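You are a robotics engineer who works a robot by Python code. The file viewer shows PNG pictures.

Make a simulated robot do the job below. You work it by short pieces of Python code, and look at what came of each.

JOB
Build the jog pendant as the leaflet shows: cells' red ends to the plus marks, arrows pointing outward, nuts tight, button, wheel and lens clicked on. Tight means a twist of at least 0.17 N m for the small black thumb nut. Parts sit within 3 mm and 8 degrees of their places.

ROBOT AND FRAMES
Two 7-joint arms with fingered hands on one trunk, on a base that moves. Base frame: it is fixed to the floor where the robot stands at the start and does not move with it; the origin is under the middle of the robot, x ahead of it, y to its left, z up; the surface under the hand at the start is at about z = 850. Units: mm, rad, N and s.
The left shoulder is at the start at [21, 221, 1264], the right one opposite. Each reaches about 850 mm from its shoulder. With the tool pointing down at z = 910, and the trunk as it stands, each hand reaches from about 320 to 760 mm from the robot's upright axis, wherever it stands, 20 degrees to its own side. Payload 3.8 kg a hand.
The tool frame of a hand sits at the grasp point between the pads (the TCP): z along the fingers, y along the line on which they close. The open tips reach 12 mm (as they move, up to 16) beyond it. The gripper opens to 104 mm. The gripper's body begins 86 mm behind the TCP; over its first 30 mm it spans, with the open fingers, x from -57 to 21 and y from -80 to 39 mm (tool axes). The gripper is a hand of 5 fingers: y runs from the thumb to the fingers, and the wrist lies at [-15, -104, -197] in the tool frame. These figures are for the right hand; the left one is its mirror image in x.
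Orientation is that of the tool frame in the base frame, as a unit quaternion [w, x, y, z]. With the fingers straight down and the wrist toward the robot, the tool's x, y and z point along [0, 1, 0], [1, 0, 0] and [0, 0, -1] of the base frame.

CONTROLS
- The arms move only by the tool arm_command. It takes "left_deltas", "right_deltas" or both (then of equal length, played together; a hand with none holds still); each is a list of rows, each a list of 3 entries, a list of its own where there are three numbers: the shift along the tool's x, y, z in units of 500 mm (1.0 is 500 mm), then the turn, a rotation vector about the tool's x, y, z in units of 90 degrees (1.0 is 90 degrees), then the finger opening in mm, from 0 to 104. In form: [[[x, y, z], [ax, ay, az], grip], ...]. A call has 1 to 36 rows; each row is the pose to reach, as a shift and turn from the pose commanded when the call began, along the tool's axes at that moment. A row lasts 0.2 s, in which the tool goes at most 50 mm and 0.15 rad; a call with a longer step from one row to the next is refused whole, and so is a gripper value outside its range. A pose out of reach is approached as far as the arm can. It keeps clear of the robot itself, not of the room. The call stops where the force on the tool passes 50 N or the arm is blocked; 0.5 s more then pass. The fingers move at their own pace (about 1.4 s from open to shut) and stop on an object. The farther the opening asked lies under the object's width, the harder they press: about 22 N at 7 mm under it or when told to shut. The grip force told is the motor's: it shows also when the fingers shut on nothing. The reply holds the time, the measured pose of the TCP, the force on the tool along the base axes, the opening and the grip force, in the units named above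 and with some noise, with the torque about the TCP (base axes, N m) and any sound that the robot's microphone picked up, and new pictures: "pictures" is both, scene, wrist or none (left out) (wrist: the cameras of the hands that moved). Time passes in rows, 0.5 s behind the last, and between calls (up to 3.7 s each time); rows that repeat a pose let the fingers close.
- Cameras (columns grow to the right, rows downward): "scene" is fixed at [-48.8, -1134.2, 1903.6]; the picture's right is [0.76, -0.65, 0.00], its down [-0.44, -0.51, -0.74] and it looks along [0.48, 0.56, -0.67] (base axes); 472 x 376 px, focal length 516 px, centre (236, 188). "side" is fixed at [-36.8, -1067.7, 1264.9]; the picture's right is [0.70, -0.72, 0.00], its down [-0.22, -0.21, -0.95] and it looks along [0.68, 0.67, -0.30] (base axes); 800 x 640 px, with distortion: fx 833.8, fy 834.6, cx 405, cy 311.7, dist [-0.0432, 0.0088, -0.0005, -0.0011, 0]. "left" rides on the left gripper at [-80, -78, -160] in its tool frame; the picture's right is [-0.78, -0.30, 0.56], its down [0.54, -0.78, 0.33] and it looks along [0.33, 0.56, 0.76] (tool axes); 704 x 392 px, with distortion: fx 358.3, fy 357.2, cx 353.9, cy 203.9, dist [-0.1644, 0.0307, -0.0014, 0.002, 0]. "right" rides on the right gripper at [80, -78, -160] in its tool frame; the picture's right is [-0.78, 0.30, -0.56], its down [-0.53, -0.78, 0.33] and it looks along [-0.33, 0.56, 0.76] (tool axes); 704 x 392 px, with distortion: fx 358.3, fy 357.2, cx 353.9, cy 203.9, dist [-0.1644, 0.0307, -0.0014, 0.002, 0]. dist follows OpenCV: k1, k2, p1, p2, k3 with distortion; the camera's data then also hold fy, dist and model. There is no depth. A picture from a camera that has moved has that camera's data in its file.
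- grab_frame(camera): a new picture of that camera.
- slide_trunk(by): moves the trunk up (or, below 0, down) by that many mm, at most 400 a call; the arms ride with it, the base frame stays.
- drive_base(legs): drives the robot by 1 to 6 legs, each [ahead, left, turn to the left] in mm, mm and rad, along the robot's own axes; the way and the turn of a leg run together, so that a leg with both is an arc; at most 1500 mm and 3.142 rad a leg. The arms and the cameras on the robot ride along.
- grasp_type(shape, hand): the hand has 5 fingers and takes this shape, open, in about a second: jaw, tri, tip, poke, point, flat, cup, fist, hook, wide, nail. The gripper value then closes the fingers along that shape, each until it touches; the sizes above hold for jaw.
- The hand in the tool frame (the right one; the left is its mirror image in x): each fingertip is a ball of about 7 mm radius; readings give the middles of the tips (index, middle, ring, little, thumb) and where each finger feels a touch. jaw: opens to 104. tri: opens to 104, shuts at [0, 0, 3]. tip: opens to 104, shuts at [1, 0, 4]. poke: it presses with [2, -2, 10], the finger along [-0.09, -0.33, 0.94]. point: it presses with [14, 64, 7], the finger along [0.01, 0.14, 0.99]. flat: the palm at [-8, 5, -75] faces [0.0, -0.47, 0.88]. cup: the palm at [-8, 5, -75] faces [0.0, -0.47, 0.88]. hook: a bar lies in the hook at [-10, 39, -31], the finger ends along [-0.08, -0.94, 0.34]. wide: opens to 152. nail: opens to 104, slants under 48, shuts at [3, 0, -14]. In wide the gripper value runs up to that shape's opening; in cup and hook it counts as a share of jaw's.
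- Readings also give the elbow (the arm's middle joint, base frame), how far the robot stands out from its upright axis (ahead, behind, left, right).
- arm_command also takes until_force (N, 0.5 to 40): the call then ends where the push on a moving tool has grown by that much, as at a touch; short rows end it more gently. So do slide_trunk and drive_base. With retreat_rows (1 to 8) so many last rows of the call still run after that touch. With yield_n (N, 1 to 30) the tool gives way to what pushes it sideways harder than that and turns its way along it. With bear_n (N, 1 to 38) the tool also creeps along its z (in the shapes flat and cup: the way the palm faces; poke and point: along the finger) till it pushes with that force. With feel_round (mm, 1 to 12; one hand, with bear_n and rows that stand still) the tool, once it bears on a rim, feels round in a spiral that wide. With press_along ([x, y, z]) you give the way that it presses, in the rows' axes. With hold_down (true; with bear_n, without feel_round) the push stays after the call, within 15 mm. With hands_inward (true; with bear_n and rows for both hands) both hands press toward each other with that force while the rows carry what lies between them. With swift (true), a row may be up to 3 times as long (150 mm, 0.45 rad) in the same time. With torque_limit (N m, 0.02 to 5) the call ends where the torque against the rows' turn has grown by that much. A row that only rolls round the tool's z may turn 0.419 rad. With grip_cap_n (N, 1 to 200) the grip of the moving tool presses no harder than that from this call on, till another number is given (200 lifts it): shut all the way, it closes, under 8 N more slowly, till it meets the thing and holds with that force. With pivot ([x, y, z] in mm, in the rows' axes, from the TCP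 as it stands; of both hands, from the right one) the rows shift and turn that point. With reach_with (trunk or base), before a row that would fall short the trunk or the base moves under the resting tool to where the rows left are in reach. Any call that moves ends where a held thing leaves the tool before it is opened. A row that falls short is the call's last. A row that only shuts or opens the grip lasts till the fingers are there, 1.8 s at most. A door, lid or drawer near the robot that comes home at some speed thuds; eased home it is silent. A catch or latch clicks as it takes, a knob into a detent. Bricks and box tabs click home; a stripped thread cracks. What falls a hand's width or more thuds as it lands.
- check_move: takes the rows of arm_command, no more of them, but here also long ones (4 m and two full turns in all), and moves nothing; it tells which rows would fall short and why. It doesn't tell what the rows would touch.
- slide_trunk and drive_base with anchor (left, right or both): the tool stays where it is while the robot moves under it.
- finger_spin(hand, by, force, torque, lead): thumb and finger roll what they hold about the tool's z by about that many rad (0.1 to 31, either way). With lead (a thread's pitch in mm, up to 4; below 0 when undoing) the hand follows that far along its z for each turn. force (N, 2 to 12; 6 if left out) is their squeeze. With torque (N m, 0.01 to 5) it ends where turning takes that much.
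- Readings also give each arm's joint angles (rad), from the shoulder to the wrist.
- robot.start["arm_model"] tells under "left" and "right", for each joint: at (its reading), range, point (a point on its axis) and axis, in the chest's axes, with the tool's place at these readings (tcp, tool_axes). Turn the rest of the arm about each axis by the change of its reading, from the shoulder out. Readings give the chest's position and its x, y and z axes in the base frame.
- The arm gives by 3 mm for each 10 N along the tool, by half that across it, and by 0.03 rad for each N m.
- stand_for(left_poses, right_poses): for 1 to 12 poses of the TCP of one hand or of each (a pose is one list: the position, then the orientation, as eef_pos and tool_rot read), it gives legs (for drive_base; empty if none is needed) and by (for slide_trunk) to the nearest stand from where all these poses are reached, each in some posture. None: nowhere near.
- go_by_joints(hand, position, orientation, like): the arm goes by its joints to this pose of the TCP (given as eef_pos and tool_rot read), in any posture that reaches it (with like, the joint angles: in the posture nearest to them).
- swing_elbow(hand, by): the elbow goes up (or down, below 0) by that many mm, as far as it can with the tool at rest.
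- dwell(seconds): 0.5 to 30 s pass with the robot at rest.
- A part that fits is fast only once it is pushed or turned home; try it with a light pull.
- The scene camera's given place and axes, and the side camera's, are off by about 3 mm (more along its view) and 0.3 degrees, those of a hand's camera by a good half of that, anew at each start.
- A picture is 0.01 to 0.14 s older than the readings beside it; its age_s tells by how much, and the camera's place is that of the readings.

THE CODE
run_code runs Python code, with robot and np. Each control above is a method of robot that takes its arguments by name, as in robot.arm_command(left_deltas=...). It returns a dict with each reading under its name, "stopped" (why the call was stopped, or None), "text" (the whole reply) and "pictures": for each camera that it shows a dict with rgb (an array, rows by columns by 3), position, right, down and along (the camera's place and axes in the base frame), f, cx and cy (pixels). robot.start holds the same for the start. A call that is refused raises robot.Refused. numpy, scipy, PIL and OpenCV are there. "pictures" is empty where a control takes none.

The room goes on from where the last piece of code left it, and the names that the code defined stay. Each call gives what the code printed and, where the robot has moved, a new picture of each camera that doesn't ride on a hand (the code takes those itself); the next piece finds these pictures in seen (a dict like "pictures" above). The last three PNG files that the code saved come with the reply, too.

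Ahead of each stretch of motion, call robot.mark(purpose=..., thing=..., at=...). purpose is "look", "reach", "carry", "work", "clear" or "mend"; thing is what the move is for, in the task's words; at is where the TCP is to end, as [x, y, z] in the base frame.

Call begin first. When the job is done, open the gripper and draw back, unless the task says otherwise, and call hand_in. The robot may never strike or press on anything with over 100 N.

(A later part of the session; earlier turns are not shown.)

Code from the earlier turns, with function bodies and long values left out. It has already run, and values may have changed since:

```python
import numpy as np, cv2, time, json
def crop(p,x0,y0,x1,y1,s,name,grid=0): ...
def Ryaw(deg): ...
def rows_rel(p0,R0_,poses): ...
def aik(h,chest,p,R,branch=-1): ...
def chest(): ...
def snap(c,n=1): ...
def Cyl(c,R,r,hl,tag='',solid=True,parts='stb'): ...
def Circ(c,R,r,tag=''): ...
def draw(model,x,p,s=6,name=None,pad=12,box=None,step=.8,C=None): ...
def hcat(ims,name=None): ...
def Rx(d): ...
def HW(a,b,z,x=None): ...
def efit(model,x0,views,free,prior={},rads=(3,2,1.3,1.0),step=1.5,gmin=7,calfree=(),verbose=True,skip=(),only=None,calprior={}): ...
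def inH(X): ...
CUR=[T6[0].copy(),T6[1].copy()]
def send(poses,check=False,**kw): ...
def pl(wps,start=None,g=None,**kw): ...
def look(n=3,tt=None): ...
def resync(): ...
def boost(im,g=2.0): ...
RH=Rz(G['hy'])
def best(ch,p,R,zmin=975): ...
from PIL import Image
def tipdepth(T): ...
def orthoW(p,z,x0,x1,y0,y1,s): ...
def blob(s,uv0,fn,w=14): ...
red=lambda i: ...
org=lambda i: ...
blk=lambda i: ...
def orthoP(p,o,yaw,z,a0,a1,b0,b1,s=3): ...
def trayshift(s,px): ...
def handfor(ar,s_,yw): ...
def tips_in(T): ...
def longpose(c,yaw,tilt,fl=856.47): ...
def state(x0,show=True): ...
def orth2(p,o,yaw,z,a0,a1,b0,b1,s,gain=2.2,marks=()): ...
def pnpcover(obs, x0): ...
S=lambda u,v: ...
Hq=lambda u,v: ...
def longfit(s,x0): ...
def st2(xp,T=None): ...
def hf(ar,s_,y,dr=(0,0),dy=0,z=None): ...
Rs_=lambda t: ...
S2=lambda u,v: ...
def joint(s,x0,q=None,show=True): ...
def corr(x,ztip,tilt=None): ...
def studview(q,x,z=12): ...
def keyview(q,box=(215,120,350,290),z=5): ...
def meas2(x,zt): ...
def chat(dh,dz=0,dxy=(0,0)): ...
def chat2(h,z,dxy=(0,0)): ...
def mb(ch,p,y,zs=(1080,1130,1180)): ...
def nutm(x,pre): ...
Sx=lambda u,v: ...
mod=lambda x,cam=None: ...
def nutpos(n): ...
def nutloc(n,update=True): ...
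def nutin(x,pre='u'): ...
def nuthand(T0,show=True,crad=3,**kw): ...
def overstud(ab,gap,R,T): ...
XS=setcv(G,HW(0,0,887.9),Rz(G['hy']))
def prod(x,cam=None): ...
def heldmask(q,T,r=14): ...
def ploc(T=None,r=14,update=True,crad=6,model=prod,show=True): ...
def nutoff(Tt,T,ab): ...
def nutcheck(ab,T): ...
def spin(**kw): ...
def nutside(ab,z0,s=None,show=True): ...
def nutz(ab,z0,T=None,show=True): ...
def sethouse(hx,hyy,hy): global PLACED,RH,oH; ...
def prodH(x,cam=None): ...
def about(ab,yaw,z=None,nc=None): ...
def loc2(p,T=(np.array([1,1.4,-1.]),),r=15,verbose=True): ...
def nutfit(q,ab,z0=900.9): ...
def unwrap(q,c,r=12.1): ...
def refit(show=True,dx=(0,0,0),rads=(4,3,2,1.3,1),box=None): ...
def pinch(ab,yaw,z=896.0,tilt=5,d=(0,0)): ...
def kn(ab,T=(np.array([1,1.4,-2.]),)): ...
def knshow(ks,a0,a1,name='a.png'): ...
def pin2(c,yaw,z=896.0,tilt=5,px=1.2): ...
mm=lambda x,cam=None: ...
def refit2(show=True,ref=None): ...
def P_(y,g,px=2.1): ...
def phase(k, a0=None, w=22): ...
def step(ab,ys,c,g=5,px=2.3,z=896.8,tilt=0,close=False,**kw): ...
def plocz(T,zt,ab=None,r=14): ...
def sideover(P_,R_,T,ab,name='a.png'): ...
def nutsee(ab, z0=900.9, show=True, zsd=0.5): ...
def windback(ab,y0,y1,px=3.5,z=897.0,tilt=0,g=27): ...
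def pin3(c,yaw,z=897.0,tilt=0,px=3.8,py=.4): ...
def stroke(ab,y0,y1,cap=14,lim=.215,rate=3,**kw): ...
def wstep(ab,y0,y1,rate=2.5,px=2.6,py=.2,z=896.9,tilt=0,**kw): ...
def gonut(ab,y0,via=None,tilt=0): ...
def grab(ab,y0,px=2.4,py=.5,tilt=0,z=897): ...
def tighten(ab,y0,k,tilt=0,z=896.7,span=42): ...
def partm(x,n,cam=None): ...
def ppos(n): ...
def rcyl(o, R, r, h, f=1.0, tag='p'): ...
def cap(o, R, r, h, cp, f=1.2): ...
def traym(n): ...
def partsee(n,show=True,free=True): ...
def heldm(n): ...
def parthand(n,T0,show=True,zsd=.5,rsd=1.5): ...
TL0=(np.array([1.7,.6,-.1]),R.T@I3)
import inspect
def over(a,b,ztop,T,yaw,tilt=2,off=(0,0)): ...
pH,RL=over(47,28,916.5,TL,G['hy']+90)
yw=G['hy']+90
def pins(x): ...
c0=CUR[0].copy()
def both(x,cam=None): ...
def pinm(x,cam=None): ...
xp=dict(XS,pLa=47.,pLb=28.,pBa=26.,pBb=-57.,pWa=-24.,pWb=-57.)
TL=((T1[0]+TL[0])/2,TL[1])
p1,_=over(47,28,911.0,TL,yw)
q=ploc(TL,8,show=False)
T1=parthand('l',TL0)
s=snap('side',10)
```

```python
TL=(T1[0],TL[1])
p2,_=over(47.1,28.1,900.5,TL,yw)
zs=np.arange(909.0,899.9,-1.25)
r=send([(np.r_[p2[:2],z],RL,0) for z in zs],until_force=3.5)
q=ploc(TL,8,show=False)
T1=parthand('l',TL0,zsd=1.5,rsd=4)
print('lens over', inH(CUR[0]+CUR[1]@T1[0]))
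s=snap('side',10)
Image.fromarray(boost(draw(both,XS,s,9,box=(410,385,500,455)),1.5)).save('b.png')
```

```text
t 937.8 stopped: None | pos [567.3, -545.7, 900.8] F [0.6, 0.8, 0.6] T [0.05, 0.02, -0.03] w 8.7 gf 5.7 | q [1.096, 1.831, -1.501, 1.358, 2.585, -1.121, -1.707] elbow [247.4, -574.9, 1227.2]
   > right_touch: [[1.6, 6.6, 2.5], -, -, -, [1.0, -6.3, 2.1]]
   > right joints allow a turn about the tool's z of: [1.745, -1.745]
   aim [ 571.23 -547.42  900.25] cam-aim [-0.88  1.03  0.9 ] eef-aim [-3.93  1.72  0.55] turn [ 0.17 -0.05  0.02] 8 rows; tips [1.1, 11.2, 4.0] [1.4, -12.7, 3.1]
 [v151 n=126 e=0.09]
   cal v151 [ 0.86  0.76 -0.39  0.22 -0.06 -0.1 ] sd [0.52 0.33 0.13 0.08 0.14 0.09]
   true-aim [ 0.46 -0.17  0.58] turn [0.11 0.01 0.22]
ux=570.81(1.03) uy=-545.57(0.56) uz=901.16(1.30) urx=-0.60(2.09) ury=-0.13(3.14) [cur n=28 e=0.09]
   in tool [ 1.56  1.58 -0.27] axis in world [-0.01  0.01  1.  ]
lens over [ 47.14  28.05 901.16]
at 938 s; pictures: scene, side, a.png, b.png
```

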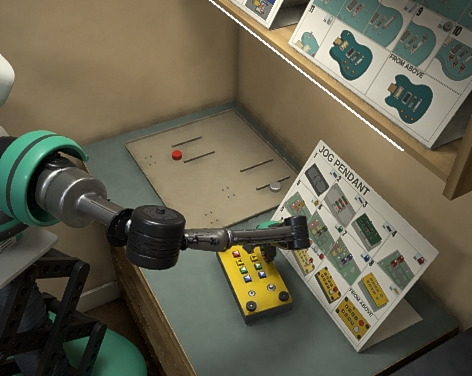

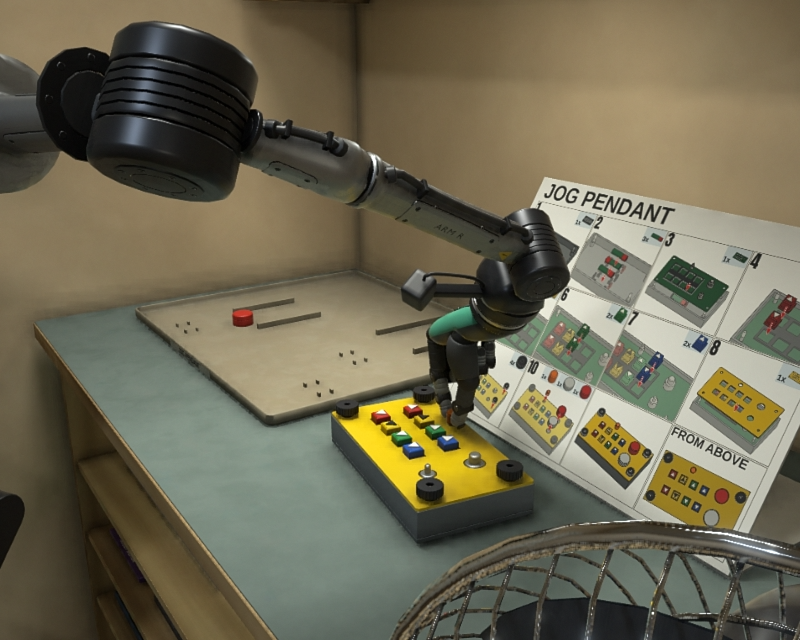

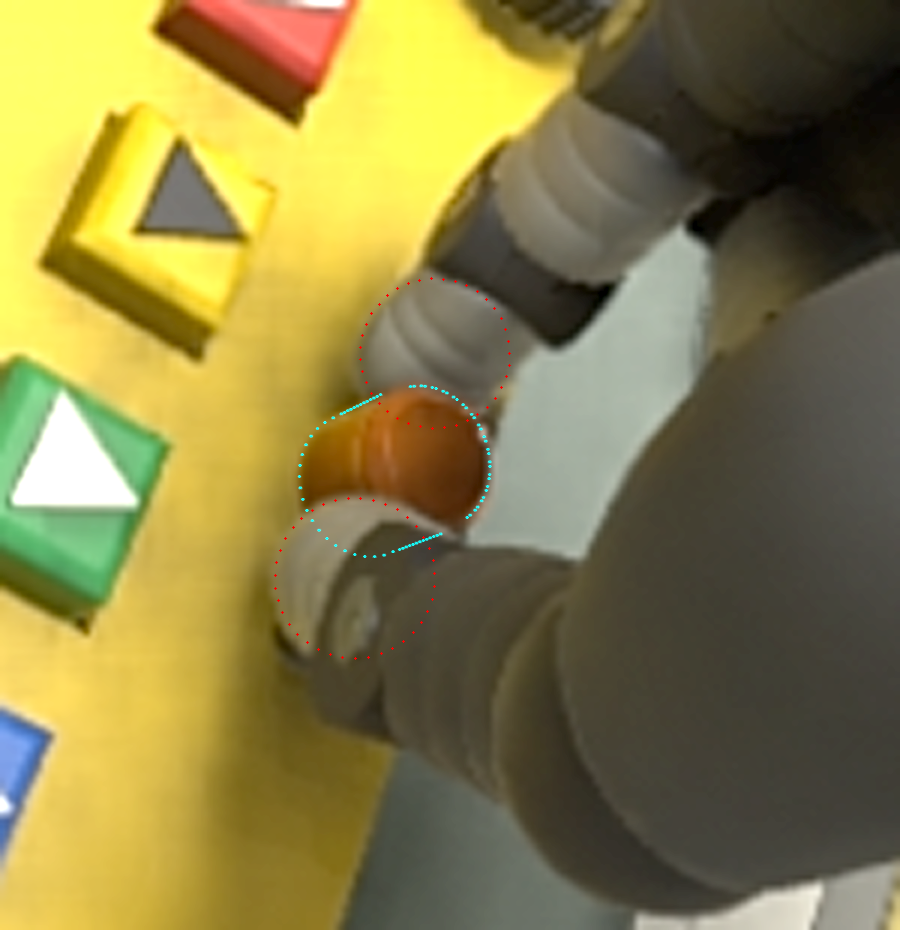

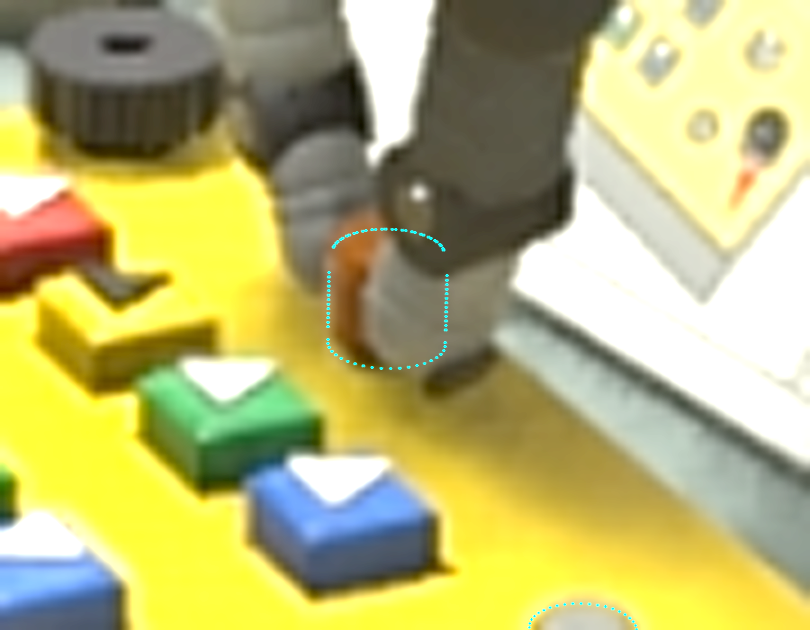

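```python
robot.mark(purpose='work',thing='lens',at=[float(v) for v in CUR[0]-[0,0,2]])
b=CUR[0].copy()
r=send([(b-[0,0,d],RL,0) for d in (.8,1.6,2.4,3.2,3.2)],until_force=8)
print(r['text'][-400:])
q=ploc(TL,8,show=False)
T1=parthand('l',TL0,zsd=1.5,rsd=1.5)
print('lens over', inH(CUR[0]+CUR[1]@T1[0]))
s=snap('side',10)
Image.fromarray(boost(draw(both,XS,s,9,box=(410,385,500,455)),1.5)).save('b.png')
```

```text
t 939.3 stopped: None | pos [566.3, -545.4, 899.3] F [0.0, 1.1, 5.3] T [0.04, -0.05, -0.02] w 7.6 gf 6.1 | q [1.094, 1.827, -1.508, 1.354, 2.59, -1.117, -1.714] elbow [248.2, -575.4, 1223.9]
   > right_touch: [[2.0, 6.2, 4.2], -, -, -, [0.4, -5.8, 2.1]]
   > right joints allow a turn about the tool's z of: [1.745, -1.745]
   > heard: snap
   aim [ 571.69 -547.59  897.63] cam-aim [-3.11  0.06  0.46] eef-aim [-5.39  2.19  1.67] turn [0.2  0.05 0.02] 5 rows; tips [2.0, 7.8, 4.3] [-0.8, -9.0, 2.4]
.354, 2.59, -1.117, -1.714]
right_elbow: [248.2, -575.4, 1223.9]
right joints allow a turn about the tool's z of: [1.745, -1.745]
trunk travel left (down, up): [-273.0, 183.0]
robot x, y, heading: [80.6, -92.6, 0.349]
stands out: [366.0, 374.0, 349.0, 748.0]
chest position: [73.8, -96.4, 1201.2]
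chest axes: [[0.9353, 0.3424, -0.0895], [-0.3438, 0.939, -0.0003], [0.0839, 0.0311, 0.996]]
heard: snap
 [v152 n=121 e=0.08]
   cal v152 [ 0.21  0.11 -1.22  0.21 -0.03 -0.1 ] sd [0.51 0.32 0.13 0.07 0.14 0.09]
   true-aim [-0.56  0.06  1.12] turn [ 0.11 -0.02  0.2 ]
ux=571.69(0.87) uy=-545.15(0.62) uz=899.16(1.25) urx=-0.13(1.44) ury=0.03(1.44) [cur n=16 e=0.22]
   in tool [ 0.35  2.44 -0.33] axis in world [-0.  0.  1.]
lens over [ 47.81  28.77 899.16]
at 939 s; pictures: scene, side, a.png, b.png
```

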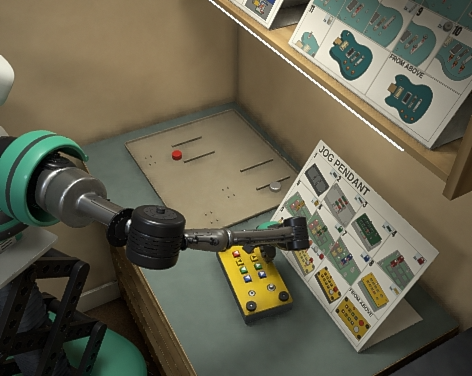

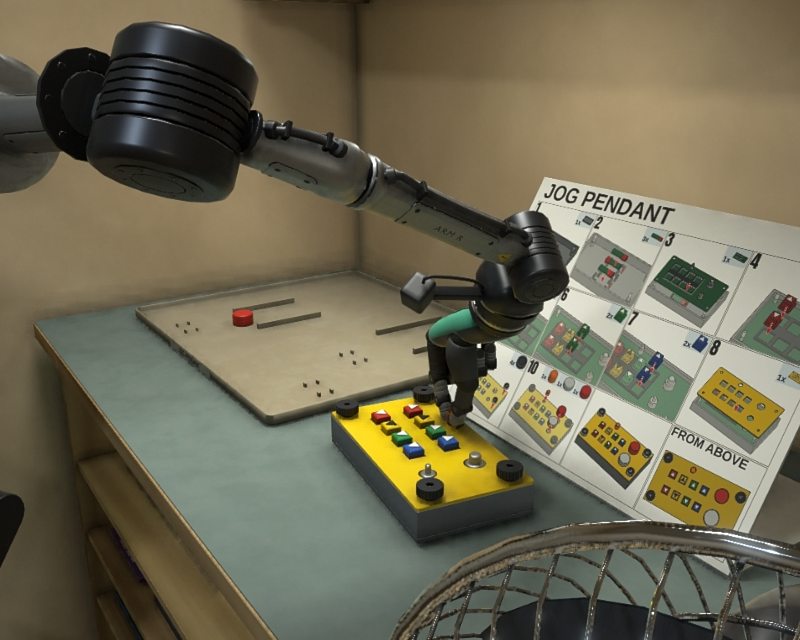

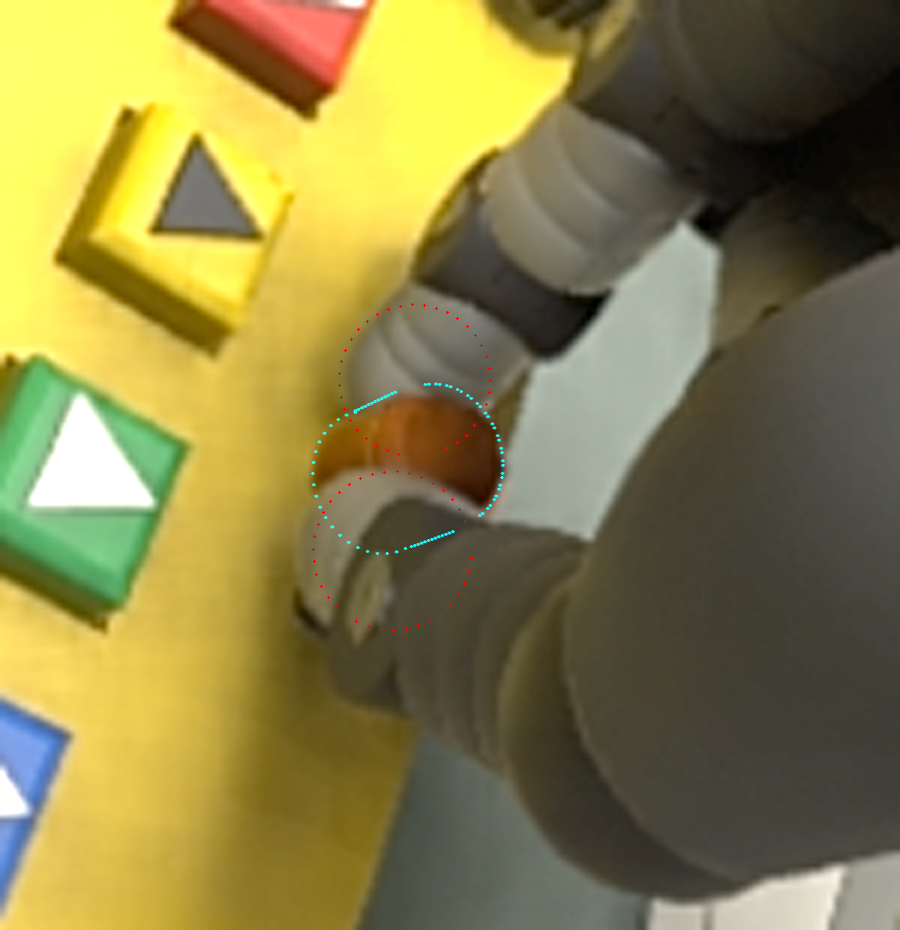

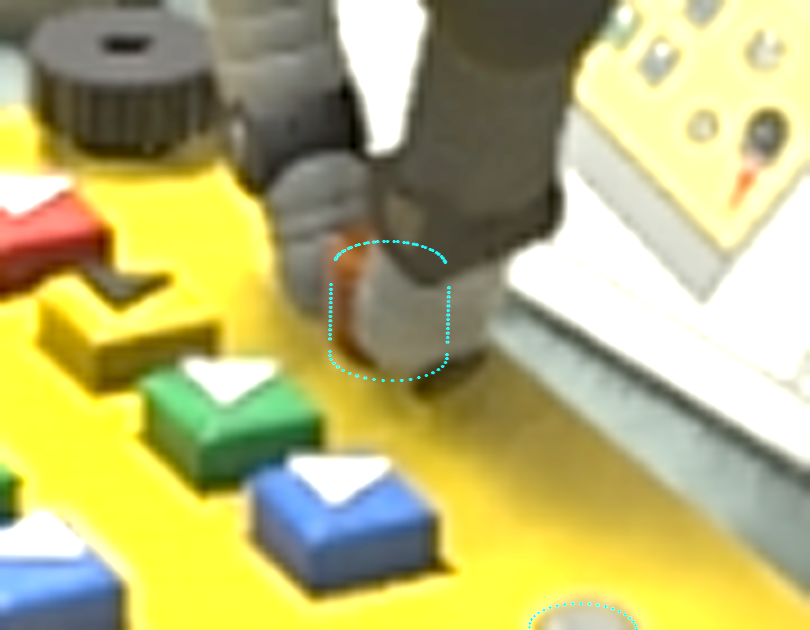

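```python
b=CUR[0].copy()
r=send([(b+[0,0,d],RL,0) for d in (1.2,2.5,2.5,2.5)])
q=ploc(TL,8,show=False)
T1=parthand('l',TL0,zsd=1.5,rsd=1.5)
print('lens over', inH(CUR[0]+CUR[1]@T1[0]))
s=snap('side',10)
Image.fromarray(boost(draw(both,XS,s,9,box=(410,385,500,455)),1.5)).save('b.png')
```

```text
t 940.2 stopped: None | pos [566.4, -545.2, 899.6] F [0.4, 0.2, -2.1] T [-0.02, -0.01, 0.0] w 6.7 gf 6.0 | q [1.094, 1.829, -1.504, 1.36, 2.587, -1.117, -1.71] elbow [250.8, -575.9, 1225.3]
   > right_mean force: [-0.14, 0.57, -1.35]
   > right_touch: [[1.9, 5.7, 2.9], -, -, -, [-0.1, -7.0, 1.4]]
   > right joints allow a turn about the tool's z of: [1.745, -1.745]
   aim [ 571.14 -547.53  901.25] cam-aim [-2.43  0.29 -2.87] eef-aim [-4.74  2.33 -1.65] turn [0.17 0.1  0.06] 4 rows; tips [2.0, 7.8, 4.3] [-0.8, -9.0, 2.4]
 [v153 n=126 e=0.09]
   cal v153 [-1.22  1.39  1.68  0.21 -0.04 -0.11] sd [0.51 0.33 0.13 0.07 0.14 0.09]
   true-aim [ 0.05  0.17 -2.3 ] turn [ 0.11 -0.02  0.22]
ux=571.14(0.86) uy=-545.67(0.61) uz=899.15(1.24) urx=-0.20(1.46) ury=-0.03(1.44) [cur n=17 e=0.19]
   in tool [ 0.65  1.57 -0.15] axis in world [-0.  0.  1.]
lens over [ 47.49  28.08 899.15]
at 940 s; pictures: scene, side, a.png, b.png
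```

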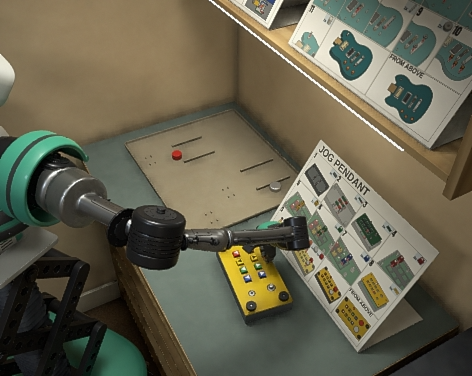

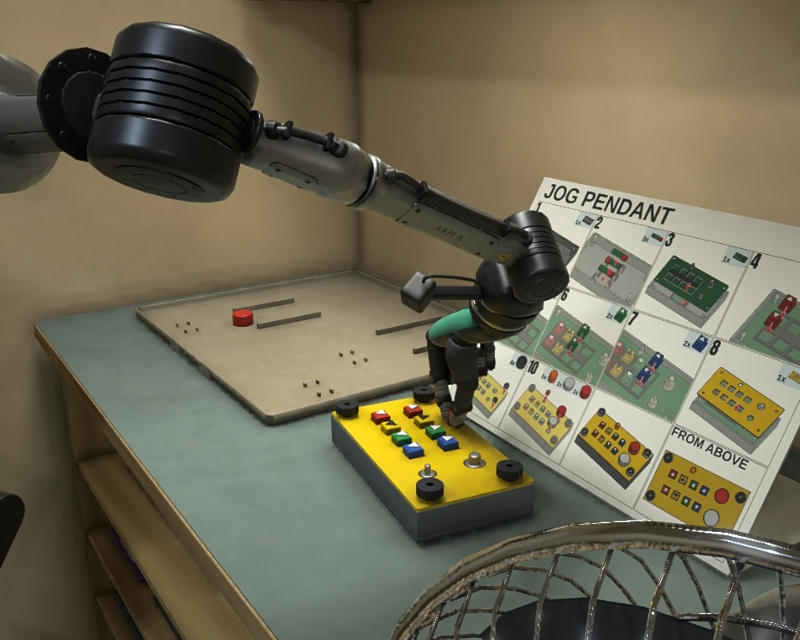

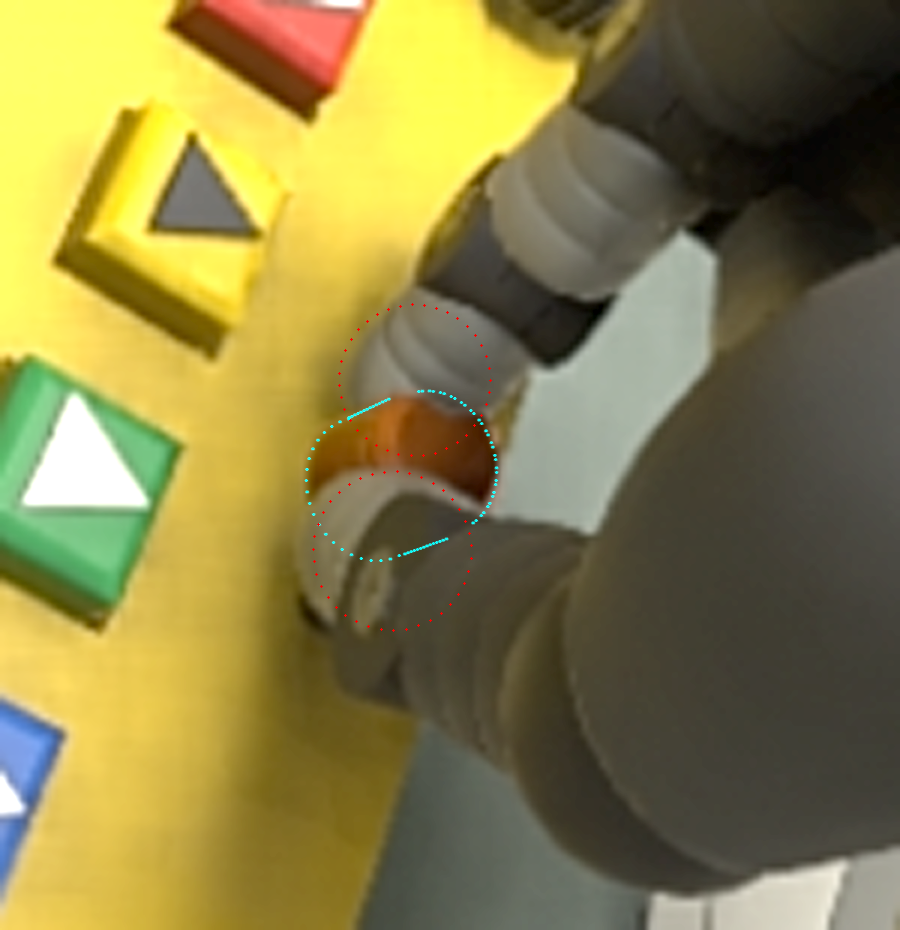

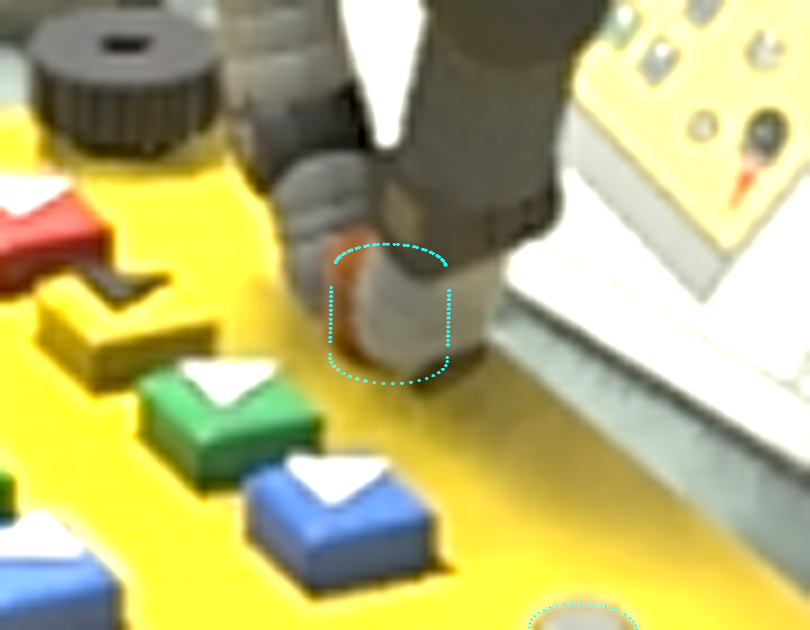

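```python
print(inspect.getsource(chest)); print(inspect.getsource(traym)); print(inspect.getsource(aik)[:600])
LA=np.array([657,-445,856.]); LB=np.array([800,-483,1117.]); LU=(LB-LA)/np.linalg.norm(LB-LA); LV=np.array([-.257,-.966,0]); LN=np.cross(LU,LV)
HP=np.array([(x,y,z) for x in(-58,24) for y in(-68,65) for z in(-129,-60)]+[(-58,y,-20) for y in(-20,45)]+[(x,y,11) for x in(-8,10) for y in(-35,35)]+[(-15+45*np.cos(t),-104+45*np.sin(t),-197) for t in np.linspace(0,6,8)]+[(100,-78,-160)],float)
def leafgap(P):
    out=[]
    for p,R,g in P:
        R=Ryaw(R) if np.isscalar(R) else R; W=p+HP@R.T-LA; u=np.clip(W@LU,0,300); v=np.clip(W@LV,0,420)
        out.append(np.linalg.norm(W-u[:,None]*LU-v[:,None]*LV,axis=1).min())
    return np.array(out).round(0)
ch=chest()
for y in(-20,-10,0,10,20,30,40):
    print(y,[round(best(ch,p,Ryaw(y)@Rx(-2)),2) for p in (ppos('w'),HW(-24,-57,901),HW(26,-57,903),ppos('b'))])
s=snap('side',8); s2=snap('scene',8)
Image.fromarray(hcat([crop(s,(400,310,490,380),8),crop(s2,(240,160,305,210),11)])).save('a.png')
```

```text
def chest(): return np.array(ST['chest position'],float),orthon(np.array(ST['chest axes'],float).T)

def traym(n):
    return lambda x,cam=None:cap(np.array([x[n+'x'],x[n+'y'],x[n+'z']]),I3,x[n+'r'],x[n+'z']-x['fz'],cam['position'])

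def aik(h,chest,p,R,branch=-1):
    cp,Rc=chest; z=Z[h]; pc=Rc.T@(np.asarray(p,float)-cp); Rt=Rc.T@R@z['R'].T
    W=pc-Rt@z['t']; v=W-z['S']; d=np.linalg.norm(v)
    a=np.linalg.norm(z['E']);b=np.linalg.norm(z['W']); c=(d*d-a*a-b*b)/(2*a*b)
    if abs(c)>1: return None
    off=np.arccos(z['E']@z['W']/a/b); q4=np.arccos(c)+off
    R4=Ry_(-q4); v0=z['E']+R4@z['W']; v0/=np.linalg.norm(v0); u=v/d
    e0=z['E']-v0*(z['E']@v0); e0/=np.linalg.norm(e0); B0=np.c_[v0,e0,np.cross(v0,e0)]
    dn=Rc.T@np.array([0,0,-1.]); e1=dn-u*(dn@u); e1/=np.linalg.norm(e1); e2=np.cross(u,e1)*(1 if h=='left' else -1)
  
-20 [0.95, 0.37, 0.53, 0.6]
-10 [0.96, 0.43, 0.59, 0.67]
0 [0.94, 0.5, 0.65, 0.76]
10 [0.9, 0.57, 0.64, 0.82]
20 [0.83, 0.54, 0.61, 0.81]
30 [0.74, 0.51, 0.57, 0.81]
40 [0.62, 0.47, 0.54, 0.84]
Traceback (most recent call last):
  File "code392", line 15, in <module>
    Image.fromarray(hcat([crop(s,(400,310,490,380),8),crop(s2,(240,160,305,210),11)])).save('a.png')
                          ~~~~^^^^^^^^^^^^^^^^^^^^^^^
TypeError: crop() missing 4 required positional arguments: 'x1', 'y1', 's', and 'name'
at 940 s; pictures: none, as the robot has not moved
```

```python
def zoom(p,box,k):
    x0,y0,x1,y1=box; return cv2.resize(np.clip(p['f32'],0,255).astype(np.uint8)[y0:y1,x0:x1],None,fx=k,fy=k,interpolation=cv2.INTER_CUBIC)
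Image.fromarray(zoom(s2,(235,150,310,215),12)).save('a.png')
b=CUR[0].copy()
YW=8
pW,RW=pin3(ppos('w'),YW,z=893,tilt=2,px=1.9,py=.5)
rel=[(b,RL,22),(b+[0,0,10],RL,24)]
way=pl([(b+[0,4,45],RL,30),((610,-420,955),Ryaw(52)@Rx(-2),40),((700,-345,950),Ryaw(25)@Rx(-2),46),(pW+[-8,0,22],RW,48),(pW,RW,48)],start=(rel[-1][0],RL),g=24,v=36,rnd=16)
print(len(way),leafgap(way)); print(np.array([p for p,_,_ in way]).round(0).tolist())
print(robot.check_move(right_deltas=rows_rel(CUR[0],CUR[1],[(np.array(p,float),R,g) for p,R,g in rel+way]))['text'][:300])
```

```text
13 [41. 48. 46. 45. 50. 52. 44. 44. 53. 56. 47. 51. 54.]
[[571.0, -545.0, 926.0], [577.0, -523.0, 946.0], [588.0, -490.0, 949.0], [598.0, -457.0, 952.0], [610.0, -424.0, 954.0], [632.0, -402.0, 954.0], [655.0, -383.0, 953.0], [678.0, -363.0, 951.0], [703.0, -346.0, 949.0], [736.0, -345.0, 938.0], [769.0, -346.0, 926.0], [796.0, -346.0, 907.0], [801.0, -346.0, 896.0]]
every row is in reach
right fingertips at the last pose, as now bent (base frame): [[805.0, -342.0, 893.0], [795.0, -354.0, 956.0], [795.0, -371.0, 963.0], [794.0, -383.0, 968.0], [789.0, -347.0, 895.0]]
at 940 s; pictures: scene, side, a.png
```

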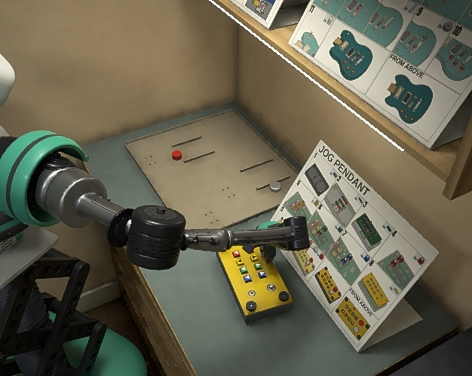

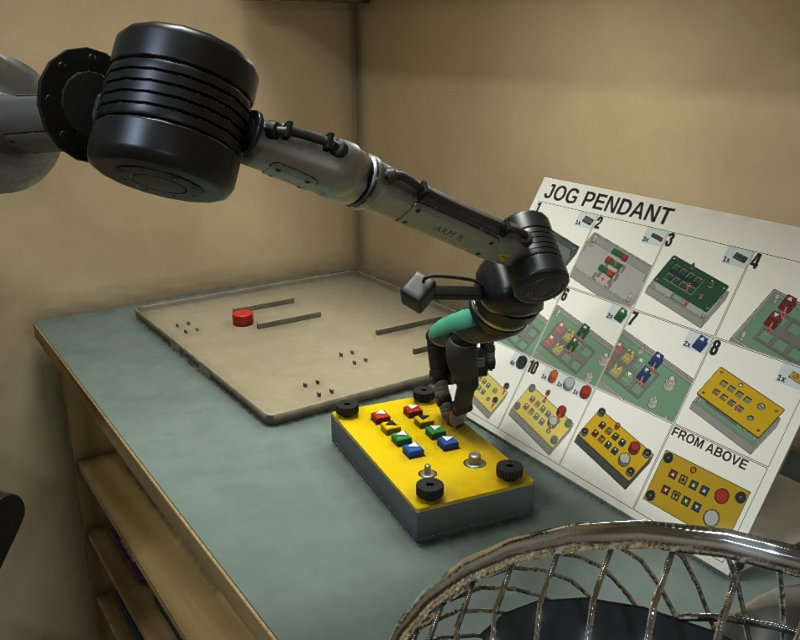

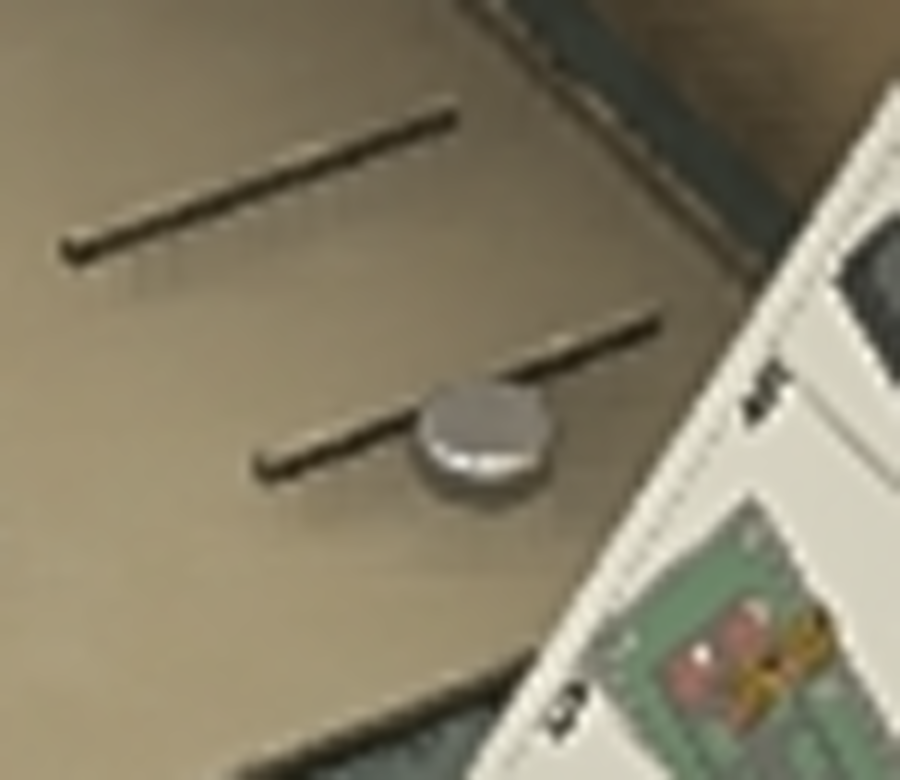

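```python
YW=0
pW,RW=pin3(ppos('w'),YW,z=891,tilt=2,px=1.9,py=.5)
b=CUR[0].copy()
robot.mark(purpose='clear',thing='lens',at=[float(v) for v in b+[0,0,22]])
r=send([(b,RL,23),(b+[0,0,8],RL,23),(b+[0,0,22],RL,23)])
s=snap('side',8); Image.fromarray(boost(zoom(s,(410,385,500,455),9),1.4)).save('b.png')
```

```text
t 942.1 stopped: None | pos [568.0, -546.2, 921.4] F [-0.6, 0.3, -0.5] T [0.03, 0.0, 0.02] w 22.5 gf 0.1 | q [1.101, 1.859, -1.454, 1.381, 2.557, -1.152, -1.663] elbow [243.4, -576.4, 1228.6]
   > right joints allow a turn about the tool's z of: [1.745, -1.745]
   aim [ 571.18 -547.36  920.94] cam-aim [-1.42  1.24  2.17] eef-aim [-3.18  1.16  0.46] turn [ 0.18 -0.08  0.11] 3 rows; tips [0.1, 19.6, 4.0] [-0.1, -19.7, 3.4]
at 942 s; pictures: scene, side, b.png
```

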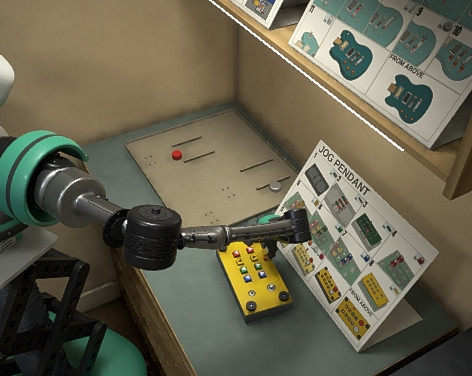

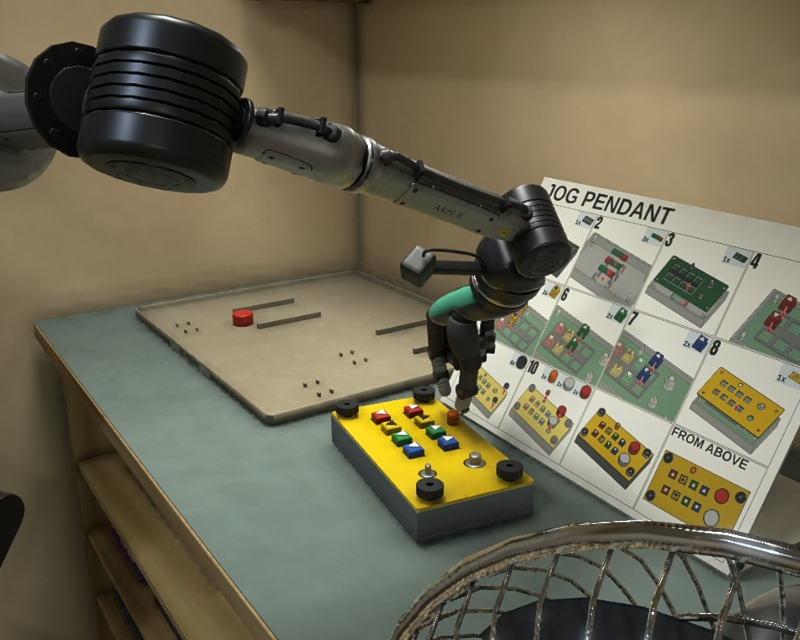

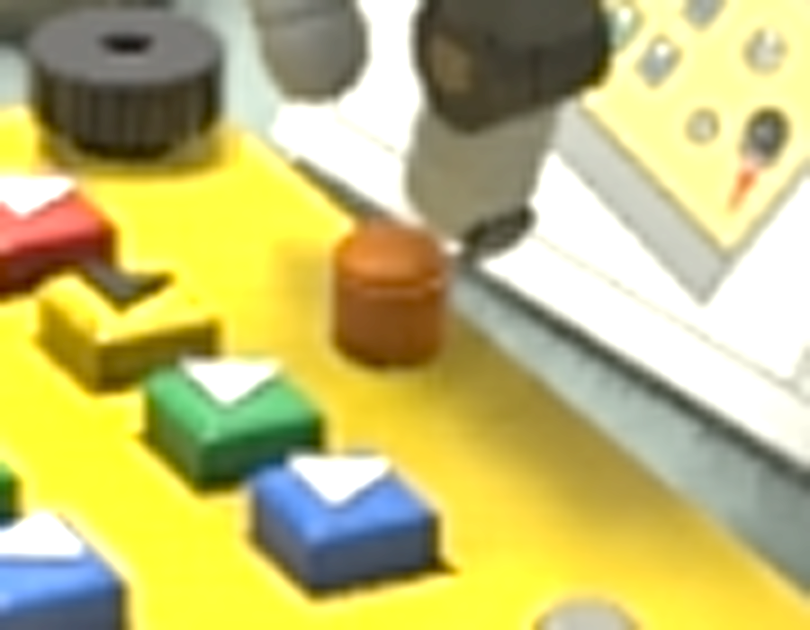

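```python
q=ploc(None,show=False)
def lm(x,cam=None): return [Cyl(HW(47,28,x['lb']+4.5),RH,x['lrr'],4.5,'l',parts='sb')]
xl=efit(lm,dict(XS,lb=888.9,lrr=6.6),[s,q],['lb','lrr'],rads=(2,1.5,1),step=.8,gmin=4)
Image.fromarray(hcat([boost(draw(lm,xl,s,14,box=(435,400,475,440)),1.4),boost(draw(lm,xl,q,7,box=(295,230,375,310)),1.3)])).save('a.png')
b=CUR[0].copy()
way=pl([(b+[0,8,24],RL,30),((610,-420,955),Ryaw(50)@Rx(-2),40),((700,-345,950),Ryaw(20)@Rx(-2),46),(pW+[-8,0,22],RW,48),(pW,RW,48)],v=36,rnd=16)
print(leafgap(way))
robot.mark(purpose='reach',thing='wheel',at=[float(v) for v in pW-[0,0,25]])
r=send(way+[way[-1]],check=True); resync()
```

```text
[v154 n=139 e=0.11]
   cal v154 [ 0.49  0.54 -0.29  0.18  0.03 -0.12] sd [0.59 0.4  0.16 0.08 0.15 0.09]
   true-aim [ 0.43 -0.05  0.52] turn [ 0.09 -0.08  0.18]
lb=887.86(0.32) lrr=6.49(0.09) [side n=45 e=0.50] [v154 n=43 e=0.14]
[47. 48. 46. 44. 49. 51. 45. 46. 54. 55. 55. 57. 59.]
t 945.2 stopped: None | pos [796.3, -345.1, 895.9] F [0.7, 0.5, -0.1] T [-0.01, -0.04, 0.03] w 46.5 gf 0.0 | q [0.904, 1.141, -0.867, 1.384, 0.904, -0.927, 0.639] elbow [384.2, -492.9, 1115.0]
   > right joints allow a turn about the tool's z of: [1.745, -1.222]
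   aim [ 800.42 -345.92  893.68] cam-aim [-2.63 -0.5   1.4 ] eef-aim [-4.12  0.82  2.22] turn [ 0.2  -0.23 -0.05] 14 rows; tips [0.1, 30.1, 3.7] [-0.6, -32.1, 2.9]
at 945 s; pictures: scene, side, a.png
```

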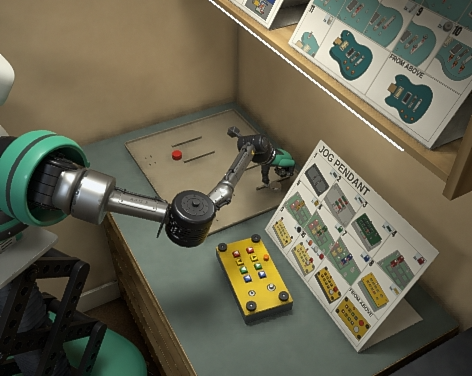

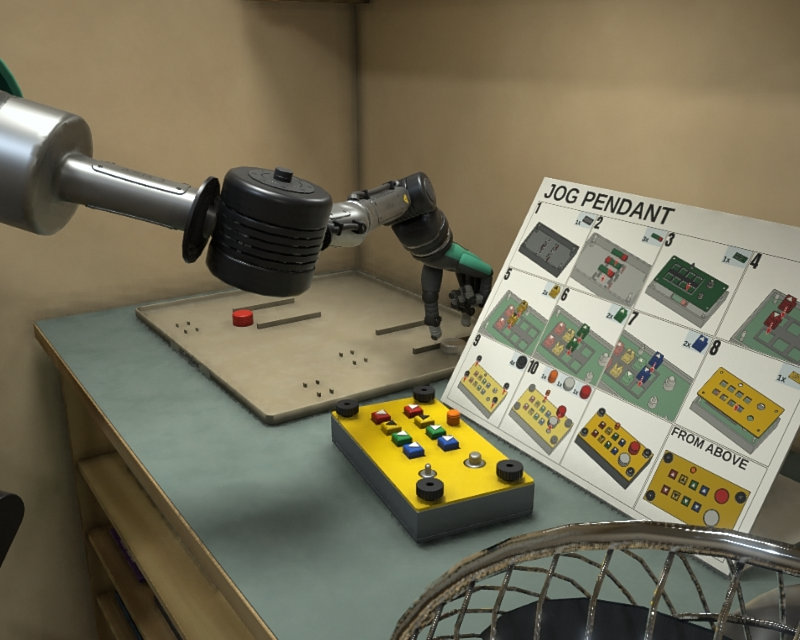

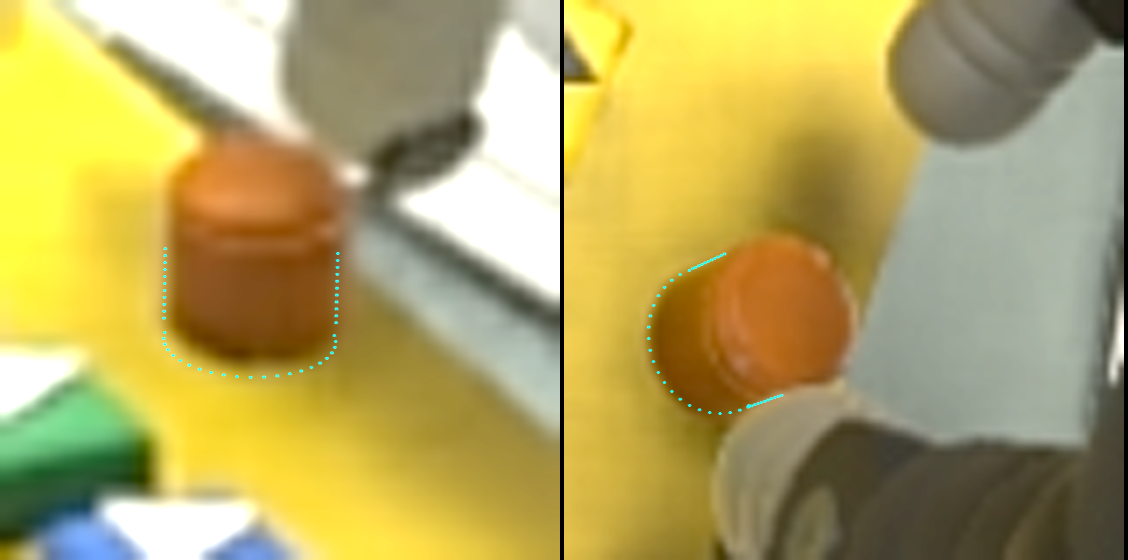

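```python
xw=partsee('w',show=False)
q=look(6)
Image.fromarray(boost(draw(traym('w'),xw,q,5,box=(220,170,430,370)),1.5)).save('a.png')
print(CUR[0],[round(xw['w'+k],2) for k in 'xyzr'])
s=snap('side',8); Image.fromarray(boost(draw(traym('w'),xw,s,10,box=(405,300,490,370)),1.4)).save('b.png')
```

```text
wx=803.56(0.29) wy=-345.02(0.26) wz=868.70(0.65) wr=17.74(0.12) [cur n=105 e=0.24]
[ 799.22 -345.96  894.45] [np.float64(803.56), np.float64(-345.02), np.float64(868.7), np.float64(17.74)]
at 945 s; pictures: a.png, b.png
```

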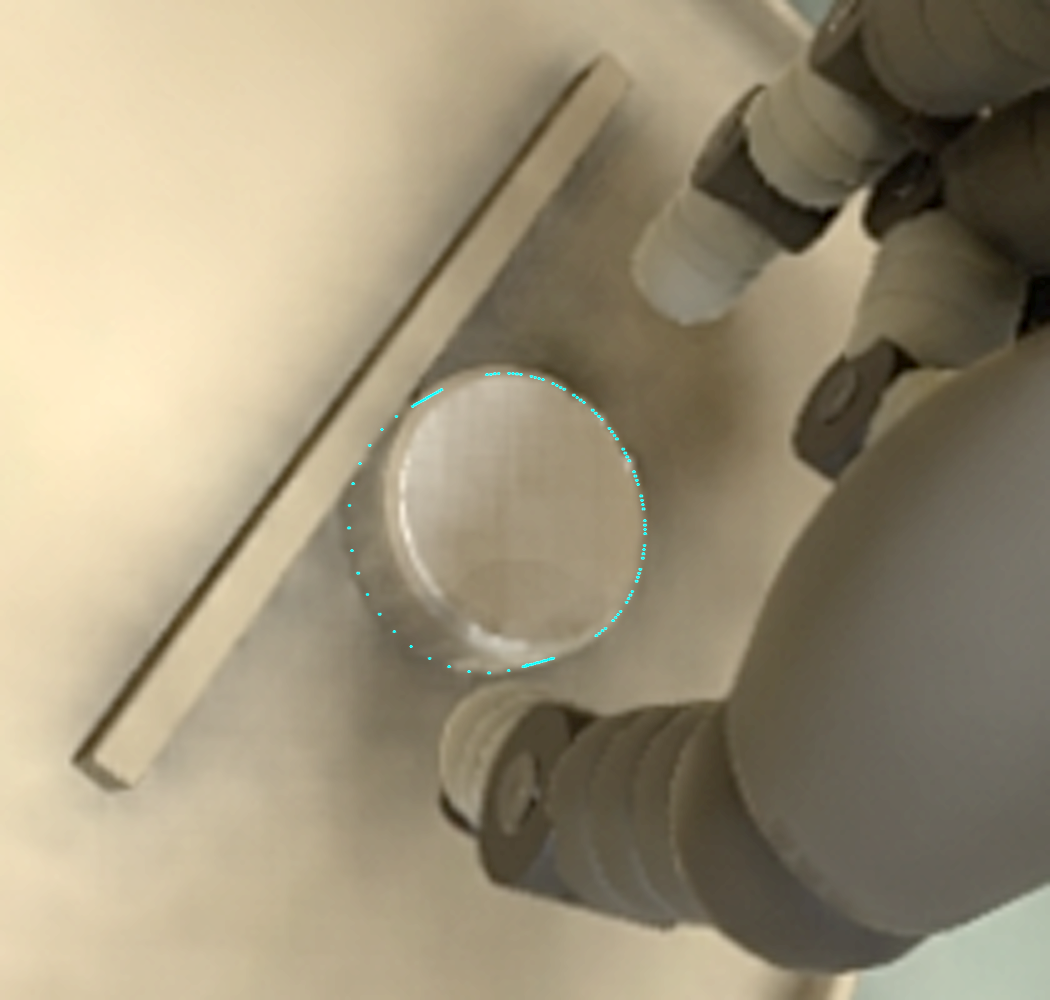

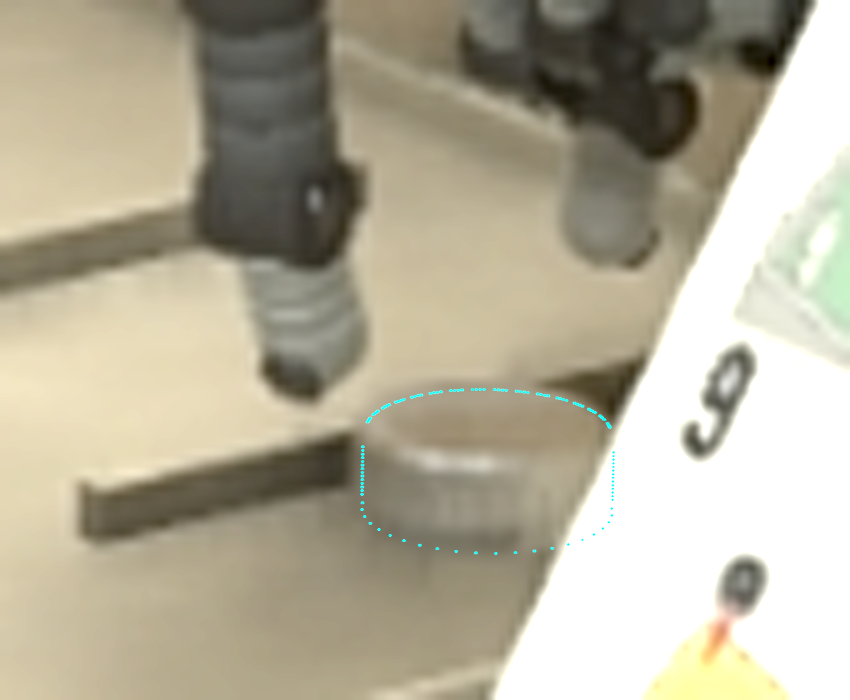

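```python
q=look(16)
def stretch(im,lo=1,hi=99):
    a,b=np.percentile(im,[lo,hi]); return np.clip((im-a)/(b-a)*255,0,255).astype(np.uint8)
z=cv2.resize(q['f32'][230:315,278:362].astype(np.float32),None,fx=10,fy=10,interpolation=cv2.INTER_CUBIC)
Image.fromarray(stretch(z)).save('a.png')
s=snap('side',16)
Image.fromarray(zoom(s,(500,360,770,545),5)).save('b.png')
```

```text
at 945 s; pictures: a.png, b.png
```

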